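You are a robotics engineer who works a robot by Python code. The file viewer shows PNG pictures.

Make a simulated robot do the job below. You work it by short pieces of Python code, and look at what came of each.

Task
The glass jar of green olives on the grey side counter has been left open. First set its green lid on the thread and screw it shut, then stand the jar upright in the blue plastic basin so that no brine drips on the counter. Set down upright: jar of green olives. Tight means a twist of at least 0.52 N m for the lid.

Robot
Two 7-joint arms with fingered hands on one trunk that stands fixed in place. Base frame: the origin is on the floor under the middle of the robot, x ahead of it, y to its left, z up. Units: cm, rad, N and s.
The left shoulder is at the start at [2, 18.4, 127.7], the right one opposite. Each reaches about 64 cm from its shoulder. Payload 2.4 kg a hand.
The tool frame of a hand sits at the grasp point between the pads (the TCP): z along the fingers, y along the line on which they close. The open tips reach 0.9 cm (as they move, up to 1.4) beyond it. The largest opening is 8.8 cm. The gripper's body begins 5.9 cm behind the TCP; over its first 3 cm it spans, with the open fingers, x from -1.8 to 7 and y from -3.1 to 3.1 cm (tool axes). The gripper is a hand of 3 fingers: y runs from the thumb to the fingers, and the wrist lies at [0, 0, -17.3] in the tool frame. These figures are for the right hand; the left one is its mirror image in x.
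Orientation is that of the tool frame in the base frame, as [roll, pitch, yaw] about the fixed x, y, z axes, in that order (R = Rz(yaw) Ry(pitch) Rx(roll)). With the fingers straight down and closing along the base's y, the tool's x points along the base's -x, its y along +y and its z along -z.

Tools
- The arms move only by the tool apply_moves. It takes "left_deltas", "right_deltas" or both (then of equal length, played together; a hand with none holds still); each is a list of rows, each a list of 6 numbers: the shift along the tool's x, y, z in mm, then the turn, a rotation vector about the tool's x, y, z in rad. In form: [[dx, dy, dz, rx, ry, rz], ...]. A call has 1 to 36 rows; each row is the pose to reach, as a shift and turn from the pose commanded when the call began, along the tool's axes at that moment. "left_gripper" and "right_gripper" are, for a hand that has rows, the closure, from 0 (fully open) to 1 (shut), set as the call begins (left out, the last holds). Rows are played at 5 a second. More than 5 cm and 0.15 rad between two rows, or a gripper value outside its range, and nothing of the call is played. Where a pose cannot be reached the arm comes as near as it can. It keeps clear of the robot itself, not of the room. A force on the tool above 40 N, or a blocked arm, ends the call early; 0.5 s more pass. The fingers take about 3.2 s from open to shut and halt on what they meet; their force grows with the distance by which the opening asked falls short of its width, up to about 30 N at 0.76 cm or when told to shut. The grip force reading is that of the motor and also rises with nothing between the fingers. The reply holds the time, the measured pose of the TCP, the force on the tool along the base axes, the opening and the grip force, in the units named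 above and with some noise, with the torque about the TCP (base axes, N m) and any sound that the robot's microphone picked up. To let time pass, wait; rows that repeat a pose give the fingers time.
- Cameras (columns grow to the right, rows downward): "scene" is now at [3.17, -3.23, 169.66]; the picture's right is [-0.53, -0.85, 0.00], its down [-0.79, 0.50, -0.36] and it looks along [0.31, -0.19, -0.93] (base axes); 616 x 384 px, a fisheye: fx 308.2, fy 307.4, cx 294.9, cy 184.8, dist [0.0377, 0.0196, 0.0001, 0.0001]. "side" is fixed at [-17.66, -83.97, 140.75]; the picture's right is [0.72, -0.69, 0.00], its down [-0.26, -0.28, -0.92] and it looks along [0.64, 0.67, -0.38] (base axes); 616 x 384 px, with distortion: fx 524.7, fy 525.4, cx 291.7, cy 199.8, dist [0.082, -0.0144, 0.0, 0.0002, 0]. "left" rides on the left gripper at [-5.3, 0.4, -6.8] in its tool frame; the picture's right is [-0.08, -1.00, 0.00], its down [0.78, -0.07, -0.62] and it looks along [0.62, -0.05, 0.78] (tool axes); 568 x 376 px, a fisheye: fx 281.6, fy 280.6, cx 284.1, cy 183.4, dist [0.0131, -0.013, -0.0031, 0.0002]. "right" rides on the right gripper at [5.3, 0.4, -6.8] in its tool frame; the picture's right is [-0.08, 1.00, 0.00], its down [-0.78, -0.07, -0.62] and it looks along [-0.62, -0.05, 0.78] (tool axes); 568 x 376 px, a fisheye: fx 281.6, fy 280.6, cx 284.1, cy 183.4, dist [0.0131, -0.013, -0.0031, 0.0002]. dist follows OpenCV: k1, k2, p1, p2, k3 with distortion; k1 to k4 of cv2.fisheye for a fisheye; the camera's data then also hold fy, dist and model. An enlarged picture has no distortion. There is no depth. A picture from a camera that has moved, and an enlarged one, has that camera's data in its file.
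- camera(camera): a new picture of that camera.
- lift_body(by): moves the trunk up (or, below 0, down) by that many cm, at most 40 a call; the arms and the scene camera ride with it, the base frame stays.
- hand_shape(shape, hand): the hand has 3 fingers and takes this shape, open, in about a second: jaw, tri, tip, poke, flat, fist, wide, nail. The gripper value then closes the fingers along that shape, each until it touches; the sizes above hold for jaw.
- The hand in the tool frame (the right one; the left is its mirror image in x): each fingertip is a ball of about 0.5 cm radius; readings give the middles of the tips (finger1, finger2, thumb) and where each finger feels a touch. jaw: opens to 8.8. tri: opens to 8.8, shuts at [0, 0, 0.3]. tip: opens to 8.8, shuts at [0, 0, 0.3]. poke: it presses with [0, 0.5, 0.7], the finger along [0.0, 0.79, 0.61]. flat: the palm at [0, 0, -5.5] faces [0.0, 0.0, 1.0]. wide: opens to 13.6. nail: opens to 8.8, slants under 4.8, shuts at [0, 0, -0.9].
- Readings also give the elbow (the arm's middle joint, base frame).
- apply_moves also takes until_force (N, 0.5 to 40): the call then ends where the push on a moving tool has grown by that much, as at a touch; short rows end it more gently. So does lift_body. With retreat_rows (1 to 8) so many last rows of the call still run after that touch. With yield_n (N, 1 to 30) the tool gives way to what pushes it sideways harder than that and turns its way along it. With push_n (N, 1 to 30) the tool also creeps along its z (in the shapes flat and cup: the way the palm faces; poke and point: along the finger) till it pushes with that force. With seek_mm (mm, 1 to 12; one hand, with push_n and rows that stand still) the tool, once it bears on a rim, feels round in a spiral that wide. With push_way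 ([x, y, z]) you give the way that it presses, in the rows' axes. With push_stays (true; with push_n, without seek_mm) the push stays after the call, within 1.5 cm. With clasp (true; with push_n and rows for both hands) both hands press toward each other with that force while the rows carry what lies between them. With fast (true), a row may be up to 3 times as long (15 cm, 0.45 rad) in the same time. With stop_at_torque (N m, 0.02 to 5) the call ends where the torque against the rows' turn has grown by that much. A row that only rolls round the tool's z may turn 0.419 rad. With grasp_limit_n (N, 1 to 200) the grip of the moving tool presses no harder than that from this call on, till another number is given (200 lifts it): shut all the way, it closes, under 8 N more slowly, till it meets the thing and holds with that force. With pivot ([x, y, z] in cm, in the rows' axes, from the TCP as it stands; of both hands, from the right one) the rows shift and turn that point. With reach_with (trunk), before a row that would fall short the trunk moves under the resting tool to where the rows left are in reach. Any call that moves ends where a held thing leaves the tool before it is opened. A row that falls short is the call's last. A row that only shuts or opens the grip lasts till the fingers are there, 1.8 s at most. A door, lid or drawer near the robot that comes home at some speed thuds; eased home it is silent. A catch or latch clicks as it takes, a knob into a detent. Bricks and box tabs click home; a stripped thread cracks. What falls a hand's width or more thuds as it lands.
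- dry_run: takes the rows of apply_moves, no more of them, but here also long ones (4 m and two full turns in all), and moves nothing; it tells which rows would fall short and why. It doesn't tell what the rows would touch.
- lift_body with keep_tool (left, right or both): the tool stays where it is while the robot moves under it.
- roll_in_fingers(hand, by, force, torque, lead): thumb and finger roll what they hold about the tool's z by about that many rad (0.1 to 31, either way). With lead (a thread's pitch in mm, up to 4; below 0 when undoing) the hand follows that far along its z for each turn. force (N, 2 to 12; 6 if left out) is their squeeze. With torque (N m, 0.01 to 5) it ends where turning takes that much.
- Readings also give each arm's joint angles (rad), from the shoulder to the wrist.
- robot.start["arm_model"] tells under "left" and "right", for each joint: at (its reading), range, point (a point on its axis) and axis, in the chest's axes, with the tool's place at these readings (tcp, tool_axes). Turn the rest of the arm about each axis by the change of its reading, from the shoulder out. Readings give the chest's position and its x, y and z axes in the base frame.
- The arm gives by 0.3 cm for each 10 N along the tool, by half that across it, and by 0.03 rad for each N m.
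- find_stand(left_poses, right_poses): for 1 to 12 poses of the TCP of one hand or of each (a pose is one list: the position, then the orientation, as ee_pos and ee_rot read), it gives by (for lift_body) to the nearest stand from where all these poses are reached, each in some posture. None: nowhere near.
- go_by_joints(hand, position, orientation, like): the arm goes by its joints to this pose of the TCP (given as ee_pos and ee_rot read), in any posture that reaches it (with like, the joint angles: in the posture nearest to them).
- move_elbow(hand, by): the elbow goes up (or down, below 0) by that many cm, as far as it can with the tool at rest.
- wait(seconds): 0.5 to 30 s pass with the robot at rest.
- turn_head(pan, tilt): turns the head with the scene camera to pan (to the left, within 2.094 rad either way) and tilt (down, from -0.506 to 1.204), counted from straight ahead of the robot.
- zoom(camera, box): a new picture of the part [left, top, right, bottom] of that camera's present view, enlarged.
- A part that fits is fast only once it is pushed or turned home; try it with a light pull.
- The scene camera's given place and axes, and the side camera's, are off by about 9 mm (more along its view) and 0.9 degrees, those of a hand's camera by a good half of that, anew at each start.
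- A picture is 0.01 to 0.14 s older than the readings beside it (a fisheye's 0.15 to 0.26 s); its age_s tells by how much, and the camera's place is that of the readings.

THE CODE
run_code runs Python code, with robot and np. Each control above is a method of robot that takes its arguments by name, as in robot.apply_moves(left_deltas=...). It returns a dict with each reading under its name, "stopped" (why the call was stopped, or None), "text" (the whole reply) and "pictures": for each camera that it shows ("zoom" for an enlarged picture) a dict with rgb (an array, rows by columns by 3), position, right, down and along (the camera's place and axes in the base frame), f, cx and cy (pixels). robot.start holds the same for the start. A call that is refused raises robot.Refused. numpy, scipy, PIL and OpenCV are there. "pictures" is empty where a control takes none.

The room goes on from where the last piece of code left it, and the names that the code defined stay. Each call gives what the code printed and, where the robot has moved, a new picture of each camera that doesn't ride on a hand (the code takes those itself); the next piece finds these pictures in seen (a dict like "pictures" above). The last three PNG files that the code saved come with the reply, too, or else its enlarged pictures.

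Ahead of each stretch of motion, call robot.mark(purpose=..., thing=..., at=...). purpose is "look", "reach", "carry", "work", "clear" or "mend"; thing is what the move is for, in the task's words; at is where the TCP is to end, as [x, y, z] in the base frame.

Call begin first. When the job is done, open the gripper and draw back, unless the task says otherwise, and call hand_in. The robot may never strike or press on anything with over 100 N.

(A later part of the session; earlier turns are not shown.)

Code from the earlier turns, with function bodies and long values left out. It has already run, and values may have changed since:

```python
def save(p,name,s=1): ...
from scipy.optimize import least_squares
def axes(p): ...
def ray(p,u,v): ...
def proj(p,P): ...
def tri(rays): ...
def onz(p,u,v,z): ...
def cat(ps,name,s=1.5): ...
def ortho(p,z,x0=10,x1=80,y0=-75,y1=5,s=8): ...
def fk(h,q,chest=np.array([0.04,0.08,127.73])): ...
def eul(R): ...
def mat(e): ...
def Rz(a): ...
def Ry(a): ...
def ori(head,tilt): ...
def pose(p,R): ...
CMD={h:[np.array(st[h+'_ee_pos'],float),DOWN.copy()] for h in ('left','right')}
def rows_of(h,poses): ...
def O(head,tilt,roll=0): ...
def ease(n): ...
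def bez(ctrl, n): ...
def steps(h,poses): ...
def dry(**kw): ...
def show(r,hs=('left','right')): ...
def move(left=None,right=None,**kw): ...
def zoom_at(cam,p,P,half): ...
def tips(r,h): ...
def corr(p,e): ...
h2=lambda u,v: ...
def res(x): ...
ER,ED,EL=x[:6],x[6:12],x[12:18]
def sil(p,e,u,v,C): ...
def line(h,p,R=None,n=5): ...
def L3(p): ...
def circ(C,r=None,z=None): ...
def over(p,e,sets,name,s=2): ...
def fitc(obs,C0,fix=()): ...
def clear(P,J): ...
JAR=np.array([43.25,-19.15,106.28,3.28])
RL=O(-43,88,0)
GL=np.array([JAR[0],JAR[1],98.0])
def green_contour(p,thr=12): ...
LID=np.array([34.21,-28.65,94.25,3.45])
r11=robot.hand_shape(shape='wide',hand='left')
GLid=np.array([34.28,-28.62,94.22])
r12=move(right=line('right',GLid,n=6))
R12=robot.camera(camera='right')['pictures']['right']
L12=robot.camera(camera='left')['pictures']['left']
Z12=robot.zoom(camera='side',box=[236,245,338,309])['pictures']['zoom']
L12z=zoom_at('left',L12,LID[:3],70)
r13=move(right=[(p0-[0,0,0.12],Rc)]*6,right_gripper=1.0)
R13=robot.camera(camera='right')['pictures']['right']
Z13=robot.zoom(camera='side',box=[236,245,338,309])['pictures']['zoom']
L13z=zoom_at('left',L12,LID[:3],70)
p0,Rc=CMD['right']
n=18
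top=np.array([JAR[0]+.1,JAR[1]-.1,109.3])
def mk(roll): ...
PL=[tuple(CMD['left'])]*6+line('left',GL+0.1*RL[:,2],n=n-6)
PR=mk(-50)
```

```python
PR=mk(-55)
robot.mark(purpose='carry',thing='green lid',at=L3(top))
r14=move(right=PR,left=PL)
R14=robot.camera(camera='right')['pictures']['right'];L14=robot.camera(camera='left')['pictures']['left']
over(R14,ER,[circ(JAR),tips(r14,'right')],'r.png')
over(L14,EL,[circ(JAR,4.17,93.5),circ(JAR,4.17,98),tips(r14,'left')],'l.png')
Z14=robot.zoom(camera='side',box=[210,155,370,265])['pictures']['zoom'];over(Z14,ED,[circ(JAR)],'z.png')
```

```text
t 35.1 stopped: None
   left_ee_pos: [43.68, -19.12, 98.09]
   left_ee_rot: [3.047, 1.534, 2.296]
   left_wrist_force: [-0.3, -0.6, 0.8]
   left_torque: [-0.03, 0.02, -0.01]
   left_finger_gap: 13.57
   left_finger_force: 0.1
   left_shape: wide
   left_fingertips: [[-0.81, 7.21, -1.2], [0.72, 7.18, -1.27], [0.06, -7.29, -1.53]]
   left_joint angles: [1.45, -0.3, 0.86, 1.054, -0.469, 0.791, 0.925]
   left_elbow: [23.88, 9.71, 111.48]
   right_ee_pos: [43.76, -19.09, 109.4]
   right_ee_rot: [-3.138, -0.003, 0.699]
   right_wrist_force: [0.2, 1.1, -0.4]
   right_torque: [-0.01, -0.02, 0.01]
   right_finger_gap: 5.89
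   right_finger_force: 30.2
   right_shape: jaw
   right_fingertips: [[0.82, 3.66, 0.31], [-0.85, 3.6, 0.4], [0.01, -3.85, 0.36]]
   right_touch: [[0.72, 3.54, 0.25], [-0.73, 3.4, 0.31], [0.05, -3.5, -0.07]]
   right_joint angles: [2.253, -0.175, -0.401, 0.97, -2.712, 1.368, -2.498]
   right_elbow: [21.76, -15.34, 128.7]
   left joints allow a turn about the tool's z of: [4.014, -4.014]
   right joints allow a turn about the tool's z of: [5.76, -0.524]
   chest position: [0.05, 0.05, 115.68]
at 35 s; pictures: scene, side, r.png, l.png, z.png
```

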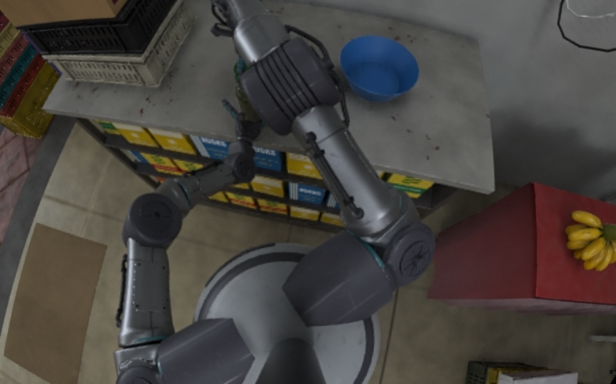

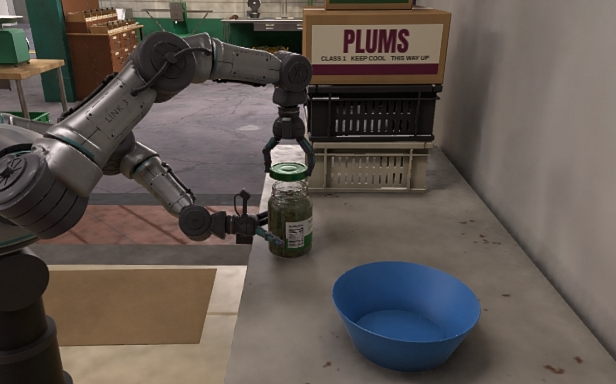

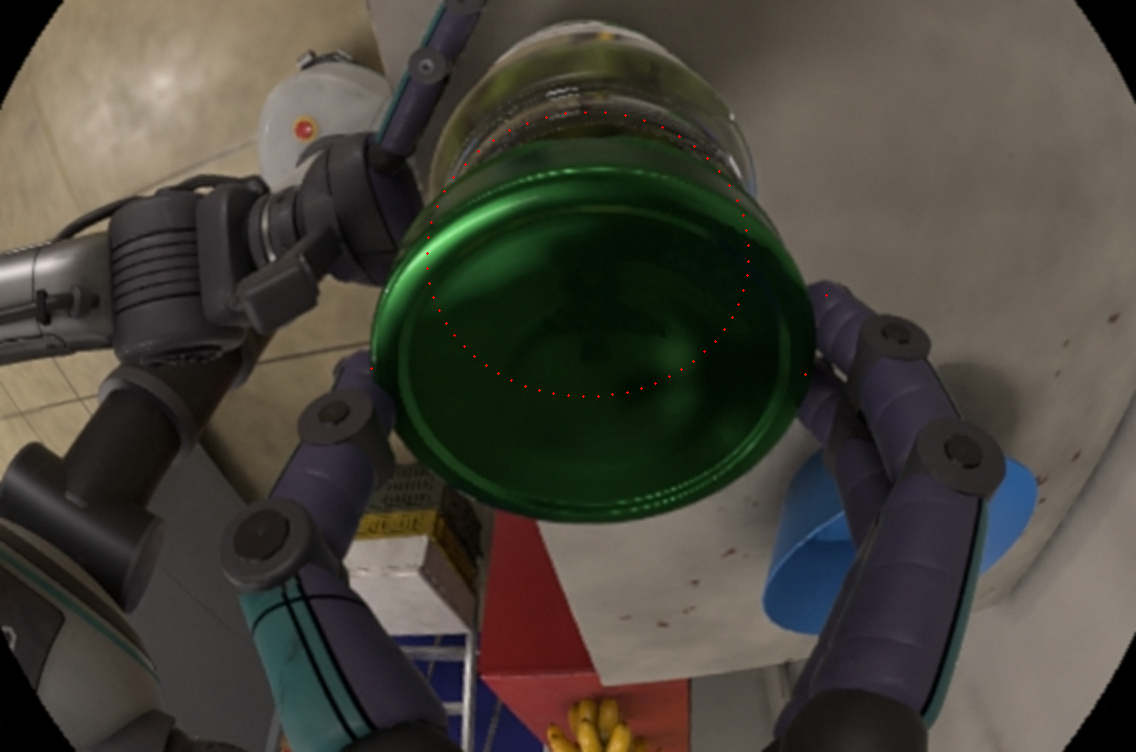

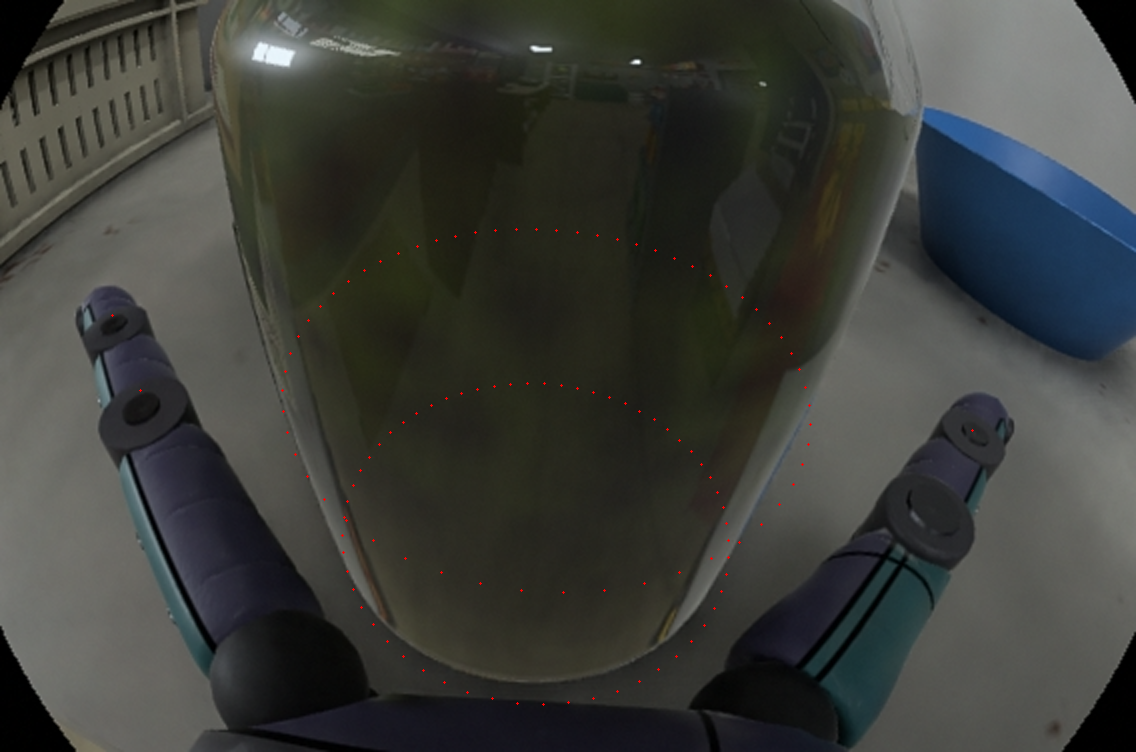

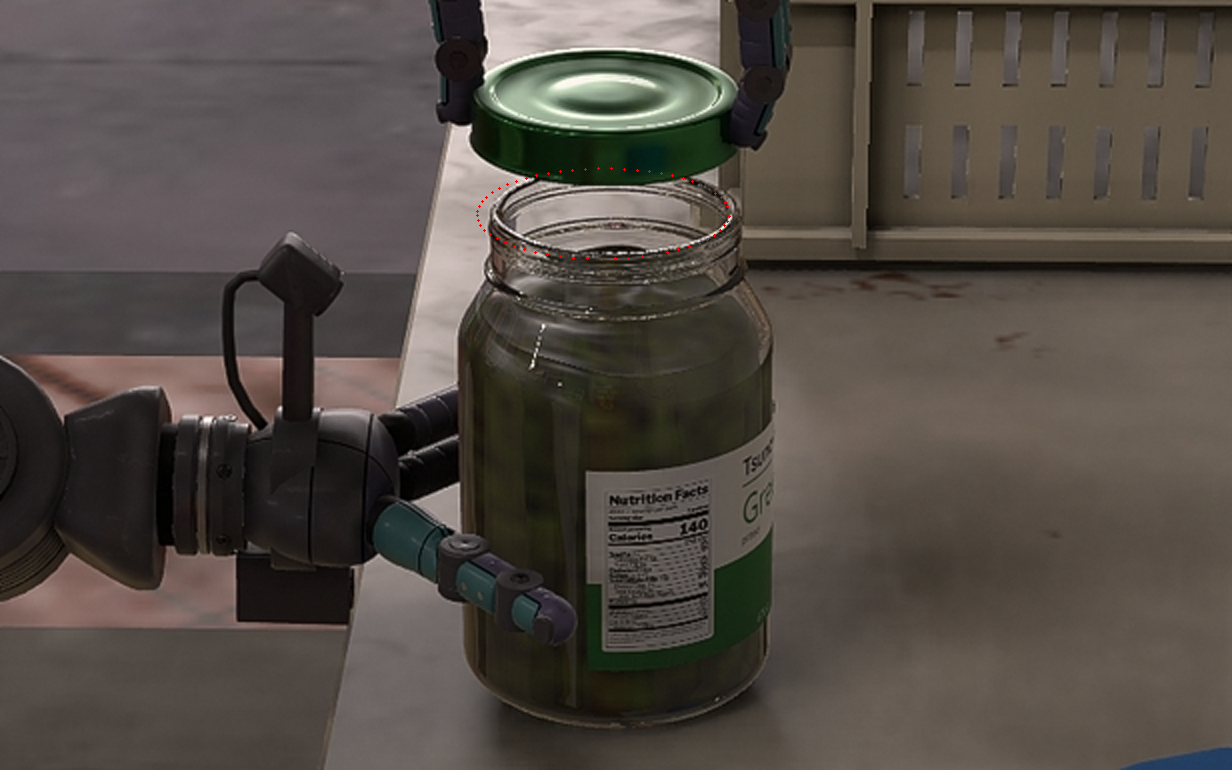

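```python
pl0,Rl_=CMD['left'];pl1=pl0+0.3*RL[:,2]
robot.mark(purpose='reach',thing='jar of green olives',at=L3(pl1))
r15=move(left=line('left',pl1,n=3)+[(pl1,Rl_)]*6,left_gripper=1.0)
R15=robot.camera(camera='right')['pictures']['right'];L15=robot.camera(camera='left')['pictures']['left']
R15z=robot.zoom(camera='right',box=[190,0,400,140])['pictures']['zoom'];save(R15z,'r.png',2)
over(L15,EL,[tips(r15,'left')],'l.png')
Z15=robot.zoom(camera='side',box=[238,150,341,214])['pictures']['zoom'];save(Z15,'z.png',2)
print(r15['right_ee_pos'],R15['position'])
```

```text
t 41.8 stopped: None
   left_ee_pos: [43.77, -19.2, 98.08]
   left_ee_rot: [3.058, 1.533, 2.307]
   left_wrist_force: [-3.6, 0.8, 2.1]
   left_mean force: [-3.18, 1.16, 1.98]
   left_torque: [-0.02, 0.03, -0.04]
   left_finger_gap: 10.77
   left_finger_force: 30.3
   left_shape: wide
   left_fingertips: [[-0.81, 5.65, 0.03], [0.81, 5.67, 0.06], [0.05, -3.67, 0.61]]
   left_touch: [[-0.77, 3.79, -2.27], [0.69, 3.87, -2.08], [-0.09, -3.41, 0.59]]
   left_joint angles: [1.445, -0.305, 0.859, 1.035, -0.475, 0.78, 0.932]
   left_elbow: [23.79, 9.55, 111.19]
   left joints allow a turn about the tool's z of: [4.014, -4.014]
   chest position: [-0.01, 0.06, 115.68]
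[43.71, -19.12, 109.4] [ 48.01 -16.1  116.18]
at 42 s; pictures: scene, side, r.png, l.png, z.png
```

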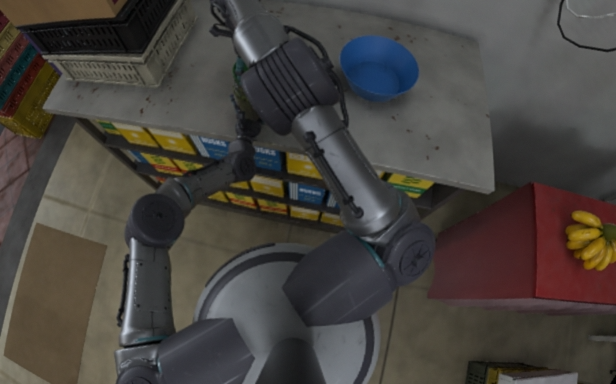

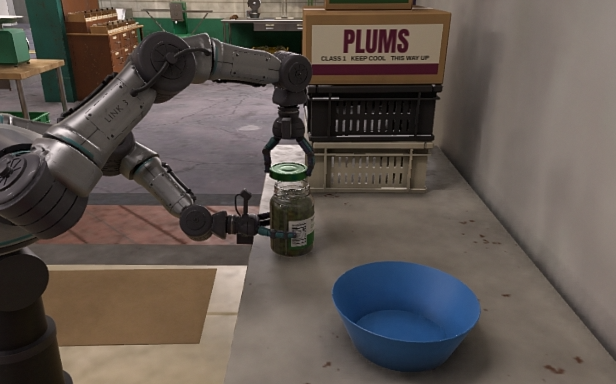

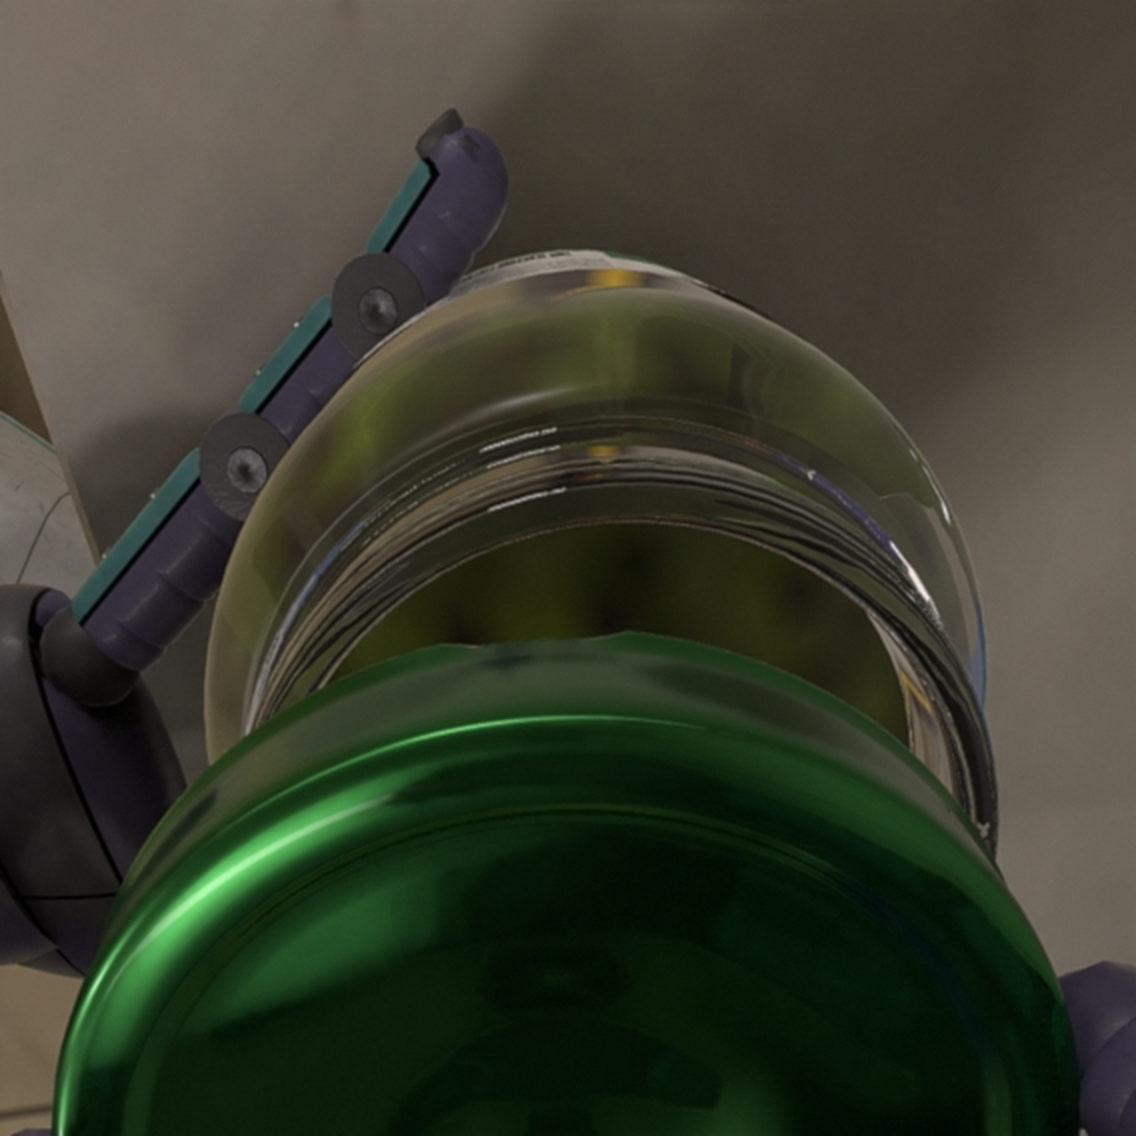

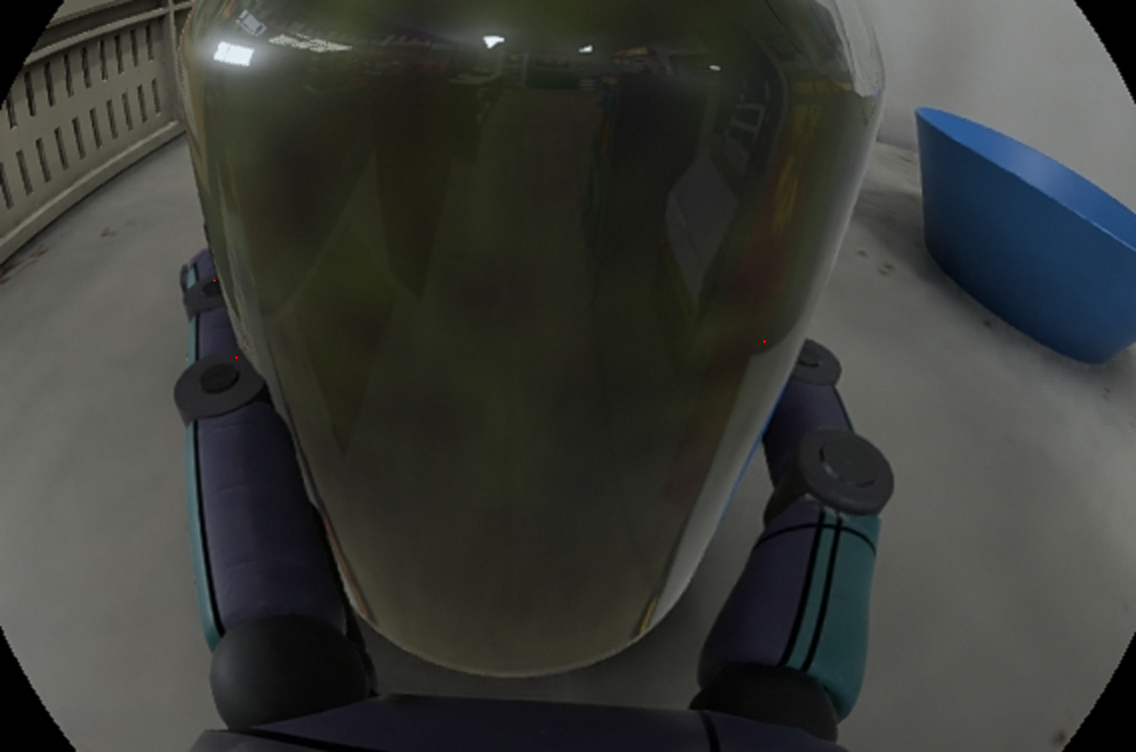

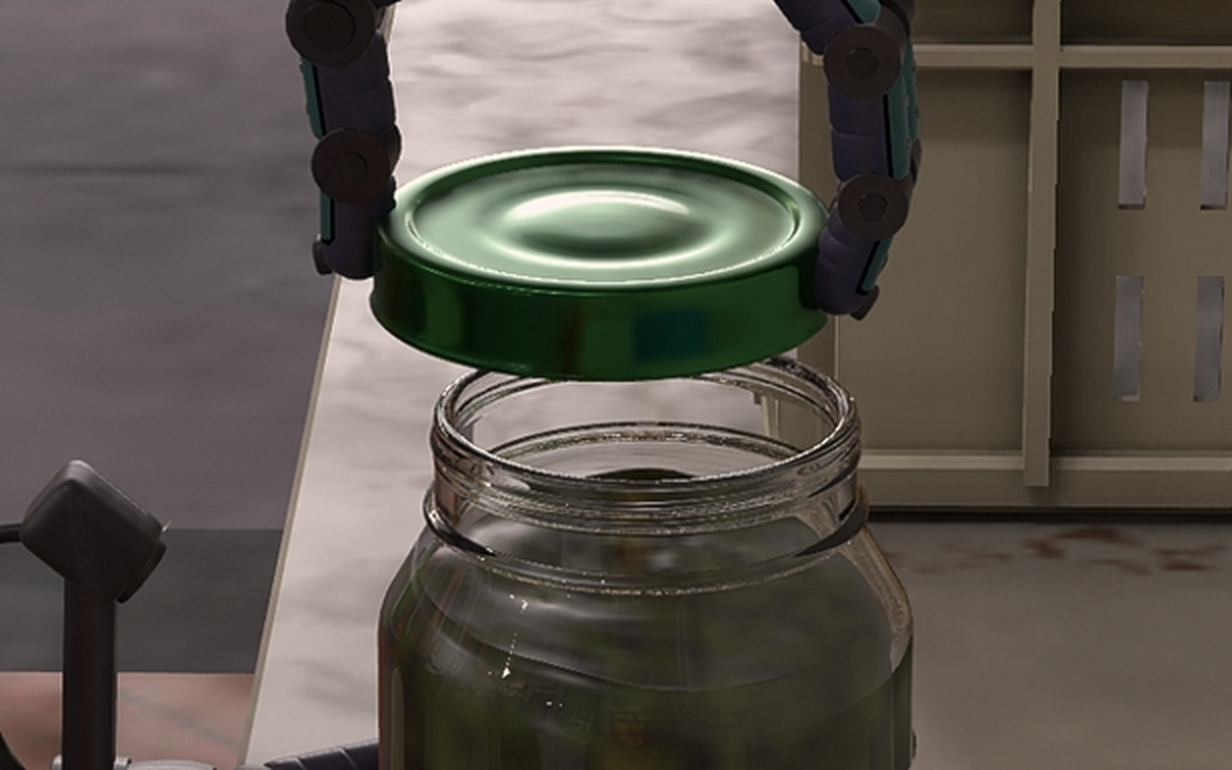

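```python
def cylfit(obs,C0,r=None):
    def f(x):
        o=[]
        for p,e,uvs in obs:
            for uv in uvs:
                a,d=ray(corr(p,e),*uv);t=((x[:2]-a[:2])@d[:2])/(d[:2]@d[:2]);P=a+t*d
                o.append(np.linalg.norm(P[:2]-x[:2])-(x[2] if r is None else r))
        return np.array(o)
    s=least_squares(f,np.r_[C0[:2],4.15]);return s.x,s.fun
c14=cylfit([(L14,EL,[h2(222,160),h2(281,400),h2(319,500),h2(895,200),h2(811,400),h2(762,500)])],JAR,4.15)
c15=cylfit([(L15,EL,[h2(190,150),h2(201,200),h2(854,200),h2(818,300),h2(733,490)])],JAR,4.15)
print(c14,c15)
Jr,rs=fitc([(Z15,ED,[h2(430,428),h2(861,428),h2(470,374),h2(820,372)])],np.r_[44.6,-19.1,106.1,3.22],fix=(2,));print('rim by side',Jr,rs)
Lr,rs=fitc([(Z15,ED,[h2(371,295),h2(600,380),h2(450,359),h2(750,361),h2(825,320)])],np.r_[43.7,-19.1,108.28,3.45],fix=(2,));print('lid bottom by side',Lr,rs)
Lh,rs=fitc([(R15,ER,[h2(370,350),h2(816,335),h2(595,522),h2(450,484),h2(740,478)])],np.r_[43.7,-19.1,109.55,3.43],fix=(3,));print('lid by hand cam',Lh,rs)
Lb,rs=fitc([(R15z,ER,[h2(640,631),h2(440,644),h2(250,728),h2(850,700),h2(985,840)])],np.r_[43.7,-19.1,108.3,3.47],fix=(2,));print('lid bottom by hand cam',Lb,rs)
Js,rs=fitc([(R15z,ER,[h2(204,700),h2(243,512),h2(330,388),h2(985,640),h2(900,428),h2(810,338)])],np.r_[44.6,-19.1,102.8,4.13],fix=(2,));print('shoulder by hand cam',Js,rs)
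Jc=np.r_[Js[:2],106.25,3.24]
over(R15z,ER,[circ(Jc),circ(Jc,3.43,104.7),circ(Js),circ(Lb)],'r.png')
Z15b=robot.zoom(camera='side',box=[210,155,370,265])['pictures']['zoom'];over(Z15b,ED,[circ(Jc),circ(Jc,4.15,102.5),circ(Jc,4.15,94),circ(Lb)],'z.png')
```

```text
(array([ 43.935, -19.177,   4.15 ]), array([-0.014,  0.015, -0.001, -0.006, -0.012,  0.018])) (array([ 44.484, -19.084,   4.15 ]), array([ 0.004, -0.004,  0.016,  0.012, -0.028]))
rim by side [ 44.7   -18.974 106.1     3.334] [ 0.018 -0.017 -0.039  0.039  0.   ]
lid bottom by side [ 43.753 -19.002 108.28    3.499] [ 0.019  0.068 -0.091  0.04  -0.024  0.   ]
lid by hand cam [ 43.586 -19.104 109.727   3.43 ] [ 0.086 -0.197 -0.488  0.021  0.558 -0.002]
lid bottom by hand cam [ 43.444 -19.229 108.3     3.648] [-0.083 -0.324  0.189  0.414 -0.202  0.001]
shoulder by hand cam [ 44.508 -19.095 102.8     4.189] [-0.565  0.099  0.766  0.82  -1.06  -0.045  0.002]
at 42 s; pictures: r.png, z.png
```

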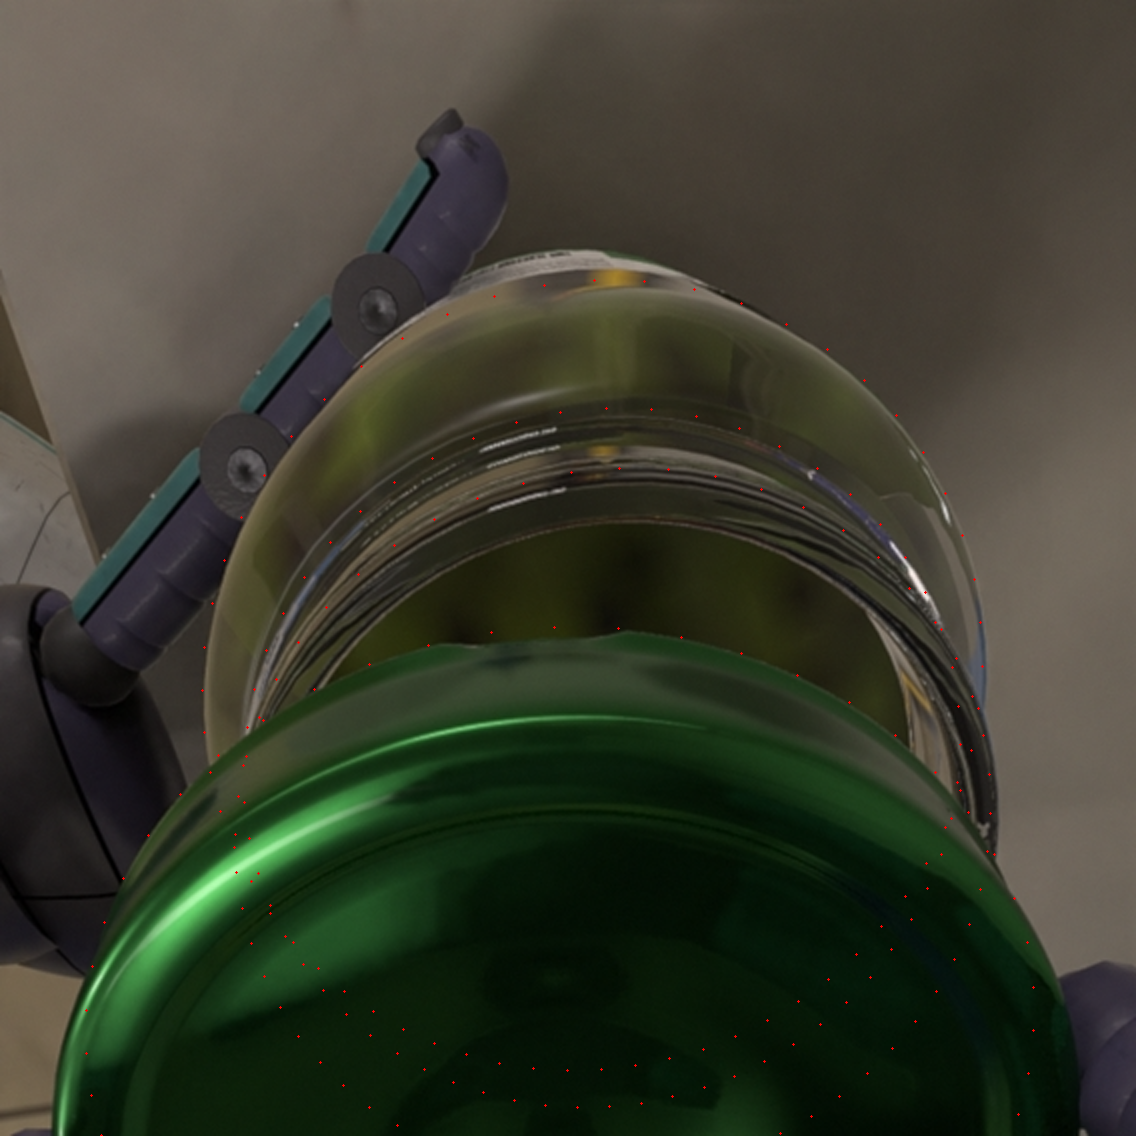

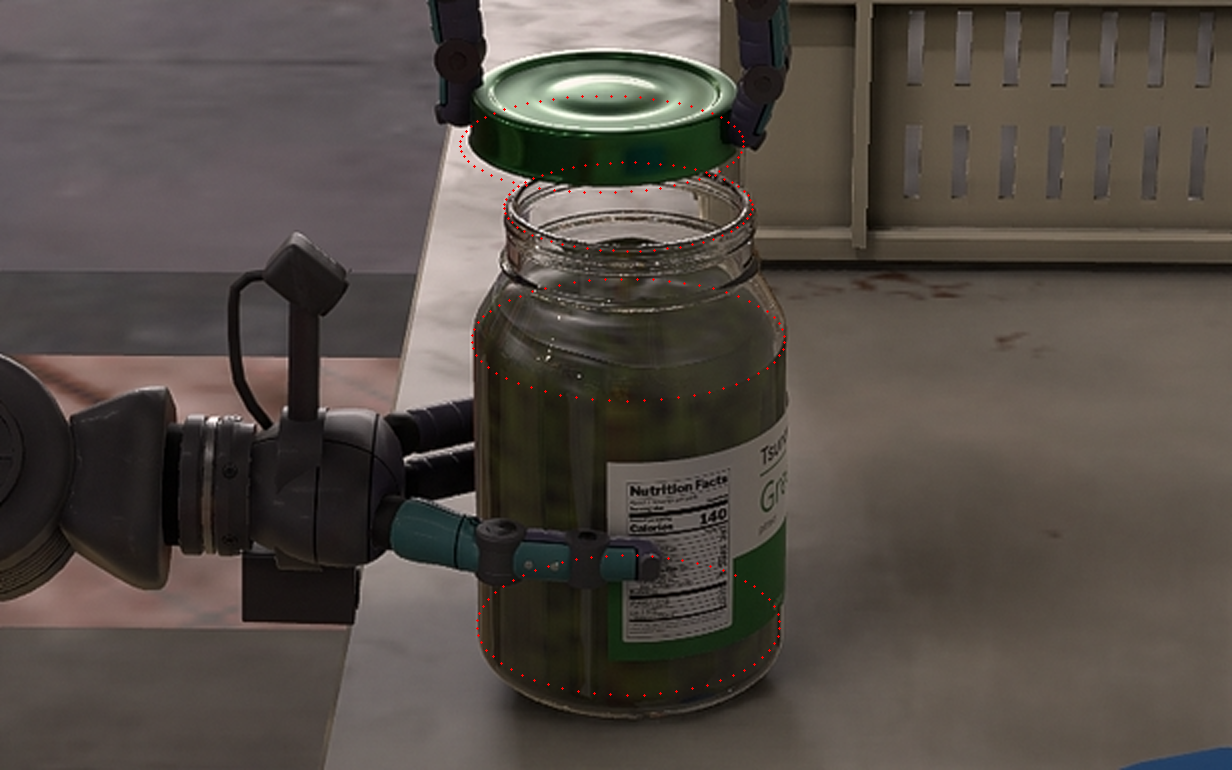

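```python
JAR[:2]=[44.52,-19.08]
p0,Rc=CMD['right']
ds=[(.2,.1),(.55,.4),(.82,.8),(.9,1.2),(.9,1.55),(.9,1.85),(.9,2.1),(.9,2.35),(.9,2.55),(.9,2.75),(.9,2.95),(.9,3.15),(.9,3.35),(.9,3.5)]
robot.mark(purpose='carry',thing='green lid',at=L3(p0+[.9,0,-2.9]))
r16=move(right=[(p0+[a,0.0,-b],Rc) for a,b in ds],until_force=4);show(r16,['left'])
R16z=robot.zoom(camera='right',box=[160,0,430,280])['pictures']['zoom'];save(R16z,'r.png',1.5)
Z16=robot.zoom(camera='side',box=[238,160,341,224])['pictures']['zoom'];save(Z16,'z.png',2)
```

```text
t 44.5 stopped: stopped in row 11 (right hand): the force on the tool changed by as much as was asked; the commanded pose now lies on the row's line, as far along as the tool got
   right_ee_pos: [44.56, -19.09, 106.59]
   right_ee_rot: [3.141, -0.004, 0.702]
   right_wrist_force: [2.7, -0.8, 0.1]
   right_torque: [-0.07, -0.06, -0.01]
   right_finger_gap: 5.83
   right_finger_force: 29.8
   right_shape: jaw
   right_fingertips: [[0.82, 3.66, 0.31], [-0.85, 3.6, 0.4], [0.01, -3.85, 0.36]]
   right_touch: [[0.72, 3.46, 0.33], [-0.66, 3.43, 0.35], [-0.05, -3.45, -0.07]]
   right_joint angles: [2.176, -0.171, -0.403, 0.941, -2.702, 1.316, -2.492]
   right_elbow: [22.99, -15.45, 127.28]
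   right joints allow a turn about the tool's z of: [5.76, -0.524]
   chest position: [0.04, 0.04, 115.68]
   stopped in row 11 (right hand): the force on the tool changed by as much as was asked; the commanded pose now lies on the row's line, as far along as the tool got
t 44.5 stopped: stopped in row 11 (right hand): the force on the tool changed by as much as was asked; the commanded pose now lies on the row's line, as far along as the tool got
   left_ee_pos: [43.77, -19.25, 98.07]
   left_ee_rot: [3.069, 1.533, 2.316]
   left_wrist_force: [-1.5, -0.3, 3.0]
   left_torque: [-0.02, 0.03, -0.02]
   left_finger_gap: 10.7
   left_finger_force: 30.1
   left_shape: wide
   left_fingertips: [[-0.81, 5.92, -0.14], [0.79, 5.79, -0.08], [0.03, -3.58, 0.65]]
   left_touch: [[-0.82, 3.88, -2.37], [0.86, 3.89, -2.27], [0.02, -3.37, 0.66]]
   left_joint angles: [1.445, -0.307, 0.859, 1.037, -0.473, 0.782, 0.932]
   left_elbow: [23.79, 9.55, 111.19]
   right joints allow a turn about the tool's z of: [5.76, -0.524]
   chest position: [0.04, 0.04, 115.68]
   stopped in row 11 (right hand): the force on the tool changed by as much as was asked; the commanded pose now lies on the row's line, as far along as the tool got
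at 45 s; pictures: scene, side, r.png, z.png
```

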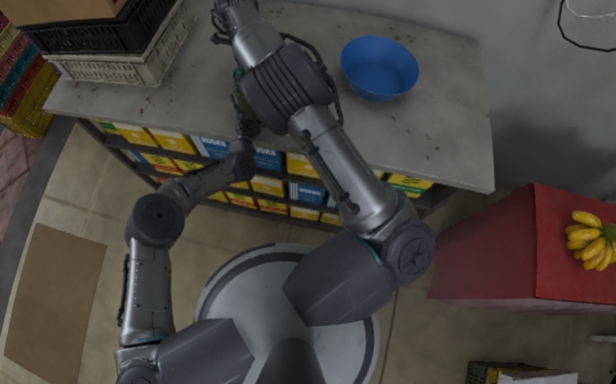

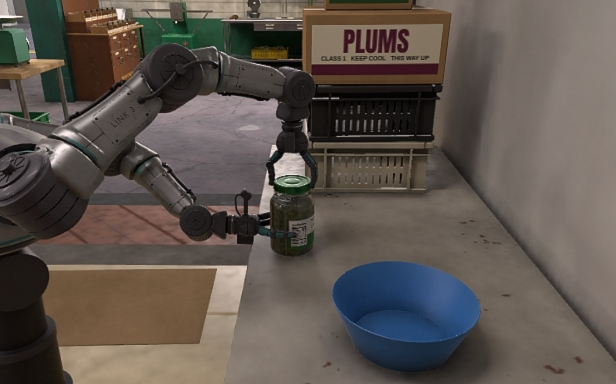

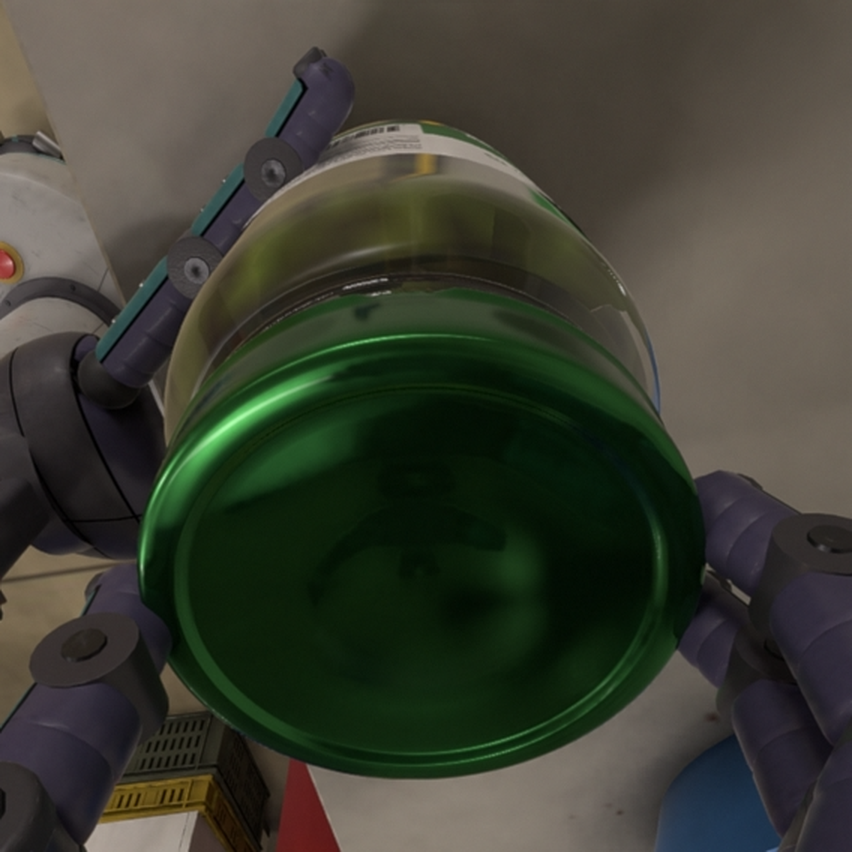

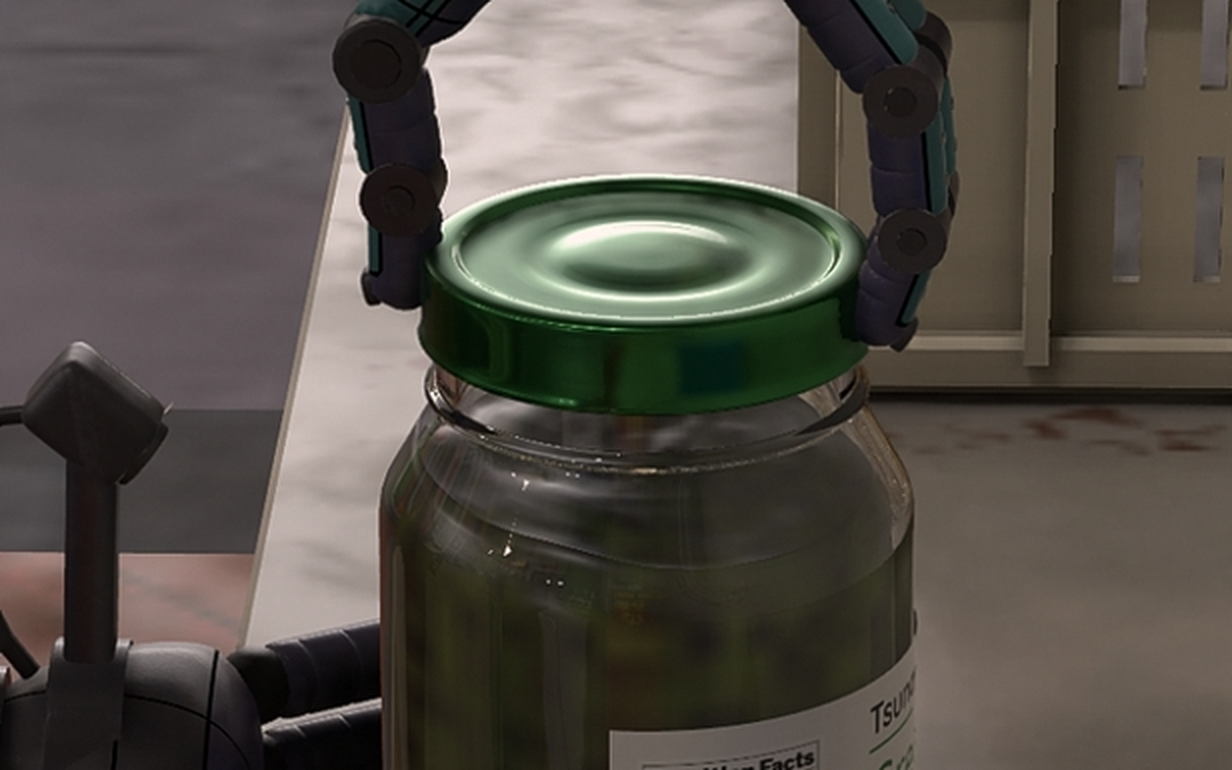

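```python
def turn(h,angs,c=np.array([0,-0.08,0])):
    p0,Rc=CMD[h];C=p0+Rc@c
    return [(C-(Rz(-a)@Rc)@c,Rz(-a)@Rc) for a in angs]
Z16b=robot.zoom(camera='side',box=[210,160,370,265])['pictures']['zoom']
P=turn('right',np.arange(1,37)*0.147)
print(dry(right=P))
robot.mark(purpose='work',thing='green lid',at=L3(P[-1][0]-[0,0,.3]))
r17=move(right=P,push_n=6,stop_at_torque=0.5);show(r17,['left'])
Z17=robot.zoom(camera='side',box=[238,160,341,224])['pictures']['zoom'];save(Z17,'z.png',2)
Z17b=robot.zoom(camera='side',box=[210,160,370,265])['pictures']['zoom'];cat([Z16b,Z17b],'a.png',1.2)
```

```text
right hand would fall short: row 22, 23, 24, 25, 26, 27, 28, 29, 30, 31, 32, 33, 34, 35, 36 (row 22: joint 5, 7 at its end (1 is at the shoulder); short by 0.2 cm and 2.443 rad; another posture of the arm reaches the last pose; with reach_with the robot looks for a place from which the rows are in reach)
right fingertips at the last pose, as now bent (base frame): [[48.2, -17.8, 106.3], [48.3, -19.4, 106.2], [40.9, -19.5, 106.3]]
t 51.5 stopped: stopped in row 32 (right hand): the torque grew by the amount asked; the commanded pose is now the measured one
   right_ee_pos: [44.57, -18.95, 106.38]
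   right_ee_rot: [3.136, -0.006, 2.476]
   right_wrist_force: [1.3, 2.6, 1.9]
   right_torque: [0.07, -0.07, 0.23]
   right_finger_gap: 5.76
   right_finger_force: 30.0
   right_shape: jaw
   right_fingertips: [[0.82, 3.62, 0.3], [-0.85, 3.6, 0.4], [0.02, -3.79, 0.25]]
   right_touch: [[0.71, 3.41, 0.34], [-0.81, 3.35, 0.38], [0.03, -3.59, -0.07]]
   right_joint angles: [1.953, -0.396, -1.101, 0.942, -2.032, 1.541, 1.782]
   right_elbow: [23.8, -11.36, 123.03]
   right joints allow a turn about the tool's z of: [1.222, -5.061]
   chest position: [0.03, 0.02, 115.68]
   stopped in row 32 (right hand): the torque grew by the amount asked; the commanded pose is now the measured one
t 51.5 stopped: stopped in row 32 (right hand): the torque grew by the amount asked; the commanded pose is now the measured one
   left_ee_pos: [43.71, -19.53, 97.98]
   left_ee_rot: [3.133, 1.53, 2.366]
   left_wrist_force: [-1.9, -4.5, 0.5]
   left_torque: [0.0, 0.04, -0.35]
   left_finger_gap: 8.37
   left_finger_force: 29.5
   left_shape: wide
   left_fingertips: [[-0.81, 5.68, -0.05], [0.79, 5.79, -0.08], [-0.01, -3.34, 0.67]]
   left_touch: [[-0.82, 4.18, -2.34], [0.7, 4.25, -2.39], [-0.04, -2.99, 0.74]]
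   left_joint angles: [1.447, -0.304, 0.859, 1.038, -0.494, 0.77, 0.949]
   left_elbow: [24.1, 9.35, 111.35]
   right joints allow a turn about the tool's z of: [1.222, -5.061]
   chest position: [0.03, 0.02, 115.68]
   stopped in row 32 (right hand): the torque grew by the amount asked; the commanded pose is now the measured one
at 52 s; pictures: scene, side, z.png, a.png
```

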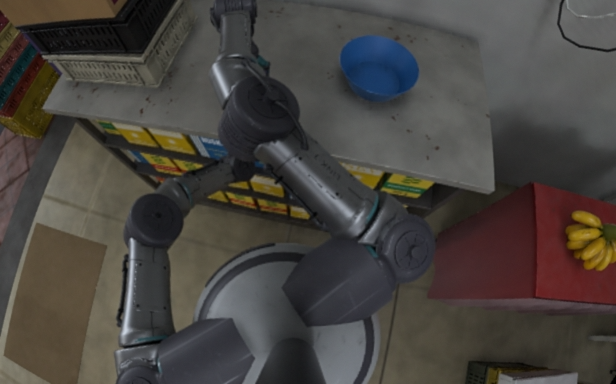

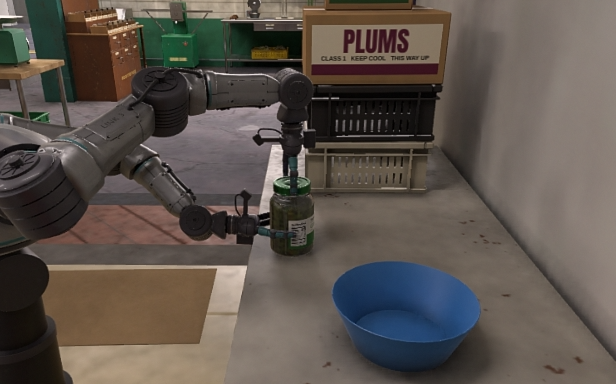

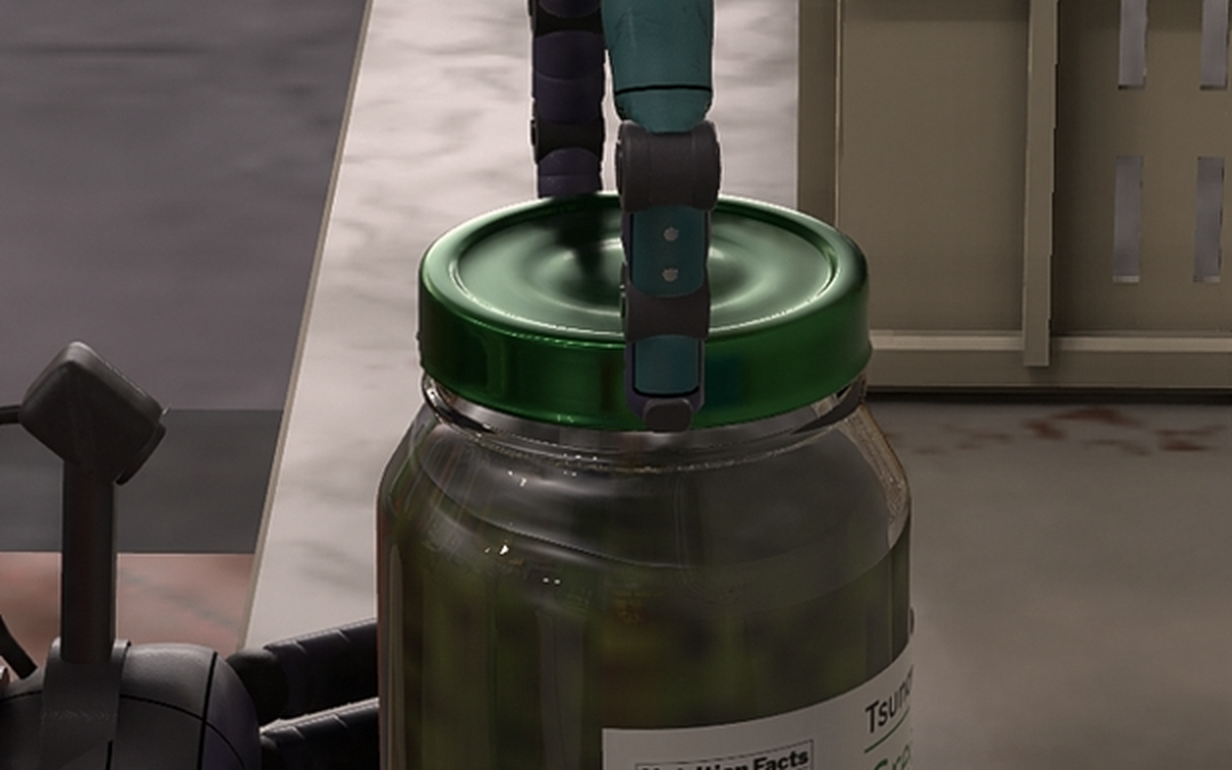

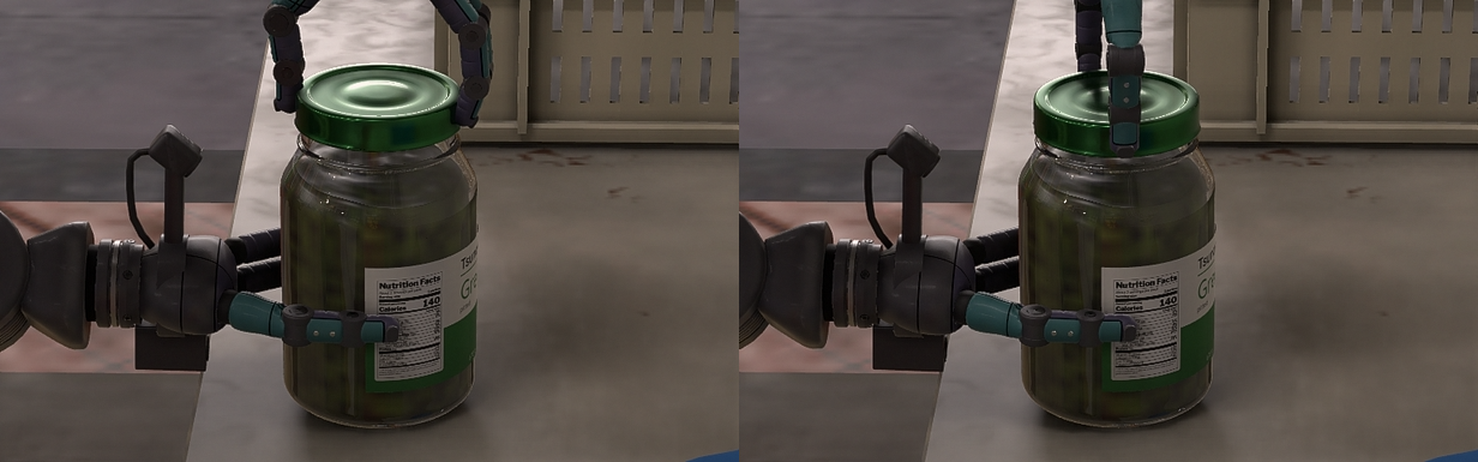

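```python
R17=robot.camera(camera='right')['pictures']['right']
P=turn('right',np.arange(1,9)*0.015)
robot.mark(purpose='work',thing='green lid',at=L3(P[-1][0]))
r18=move(right=P,push_n=6,stop_at_torque=0.46);show(r18,['left'])
R18=robot.camera(camera='right')['pictures']['right'];cat([R17,R18],'r.png',1.2)
Z18=robot.zoom(camera='side',box=[238,160,341,224])['pictures']['zoom'];save(Z18,'z.png',2)
```

```text
t 55.1 stopped: stopped in row 8 (right hand): the torque grew by the amount asked; the commanded pose is now the measured one
   right_ee_pos: [44.62, -18.68, 106.32]
   right_ee_rot: [3.127, -0.006, 2.383]
   right_wrist_force: [-0.6, 1.2, 1.9]
   right_torque: [0.04, -0.03, 0.42]
   right_finger_gap: 5.76
   right_finger_force: 30.0
   right_shape: jaw
   right_fingertips: [[0.82, 3.62, 0.3], [-0.85, 3.6, 0.4], [0.02, -3.79, 0.25]]
   right_touch: [[0.66, 3.36, 0.29], [-0.74, 3.47, 0.31], [-0.06, -3.62, -0.08]]
   right_joint angles: [1.953, -0.403, -1.107, 0.955, -2.018, 1.539, 1.868]
   right_elbow: [23.65, -11.2, 123.35]
   right joints allow a turn about the tool's z of: [1.047, -5.061]
   chest position: [0.03, 0.07, 115.68]
   stopped in row 8 (right hand): the torque grew by the amount asked; the commanded pose is now the measured one
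t 55.1 stopped: stopped in row 8 (right hand): the torque grew by the amount asked; the commanded pose is now the measured one
   left_ee_pos: [43.72, -19.54, 97.96]
   left_ee_rot: [3.138, 1.53, 2.343]
   left_wrist_force: [1.3, -1.2, -0.9]
   left_torque: [-0.01, 0.05, -0.46]
   left_finger_gap: 8.73
   left_finger_force: 30.7
   left_shape: wide
   left_fingertips: [[-0.86, 5.66, -0.08], [0.85, 5.61, -0.09], [-0.01, -3.11, 0.4]]
   left_touch: [[-0.82, 5.32, -0.59], [0.79, 5.34, -0.53], [0.0, -2.9, 0.42]]
   left_joint angles: [1.449, -0.297, 0.857, 1.031, -0.538, 0.745, 0.986]
   left_elbow: [23.94, 9.42, 111.06]
   right joints allow a turn about the tool's z of: [1.047, -5.061]
   chest position: [0.03, 0.07, 115.68]
   stopped in row 8 (right hand): the torque grew by the amount asked; the commanded pose is now the measured one
at 55 s; pictures: scene, side, r.png, z.png
```

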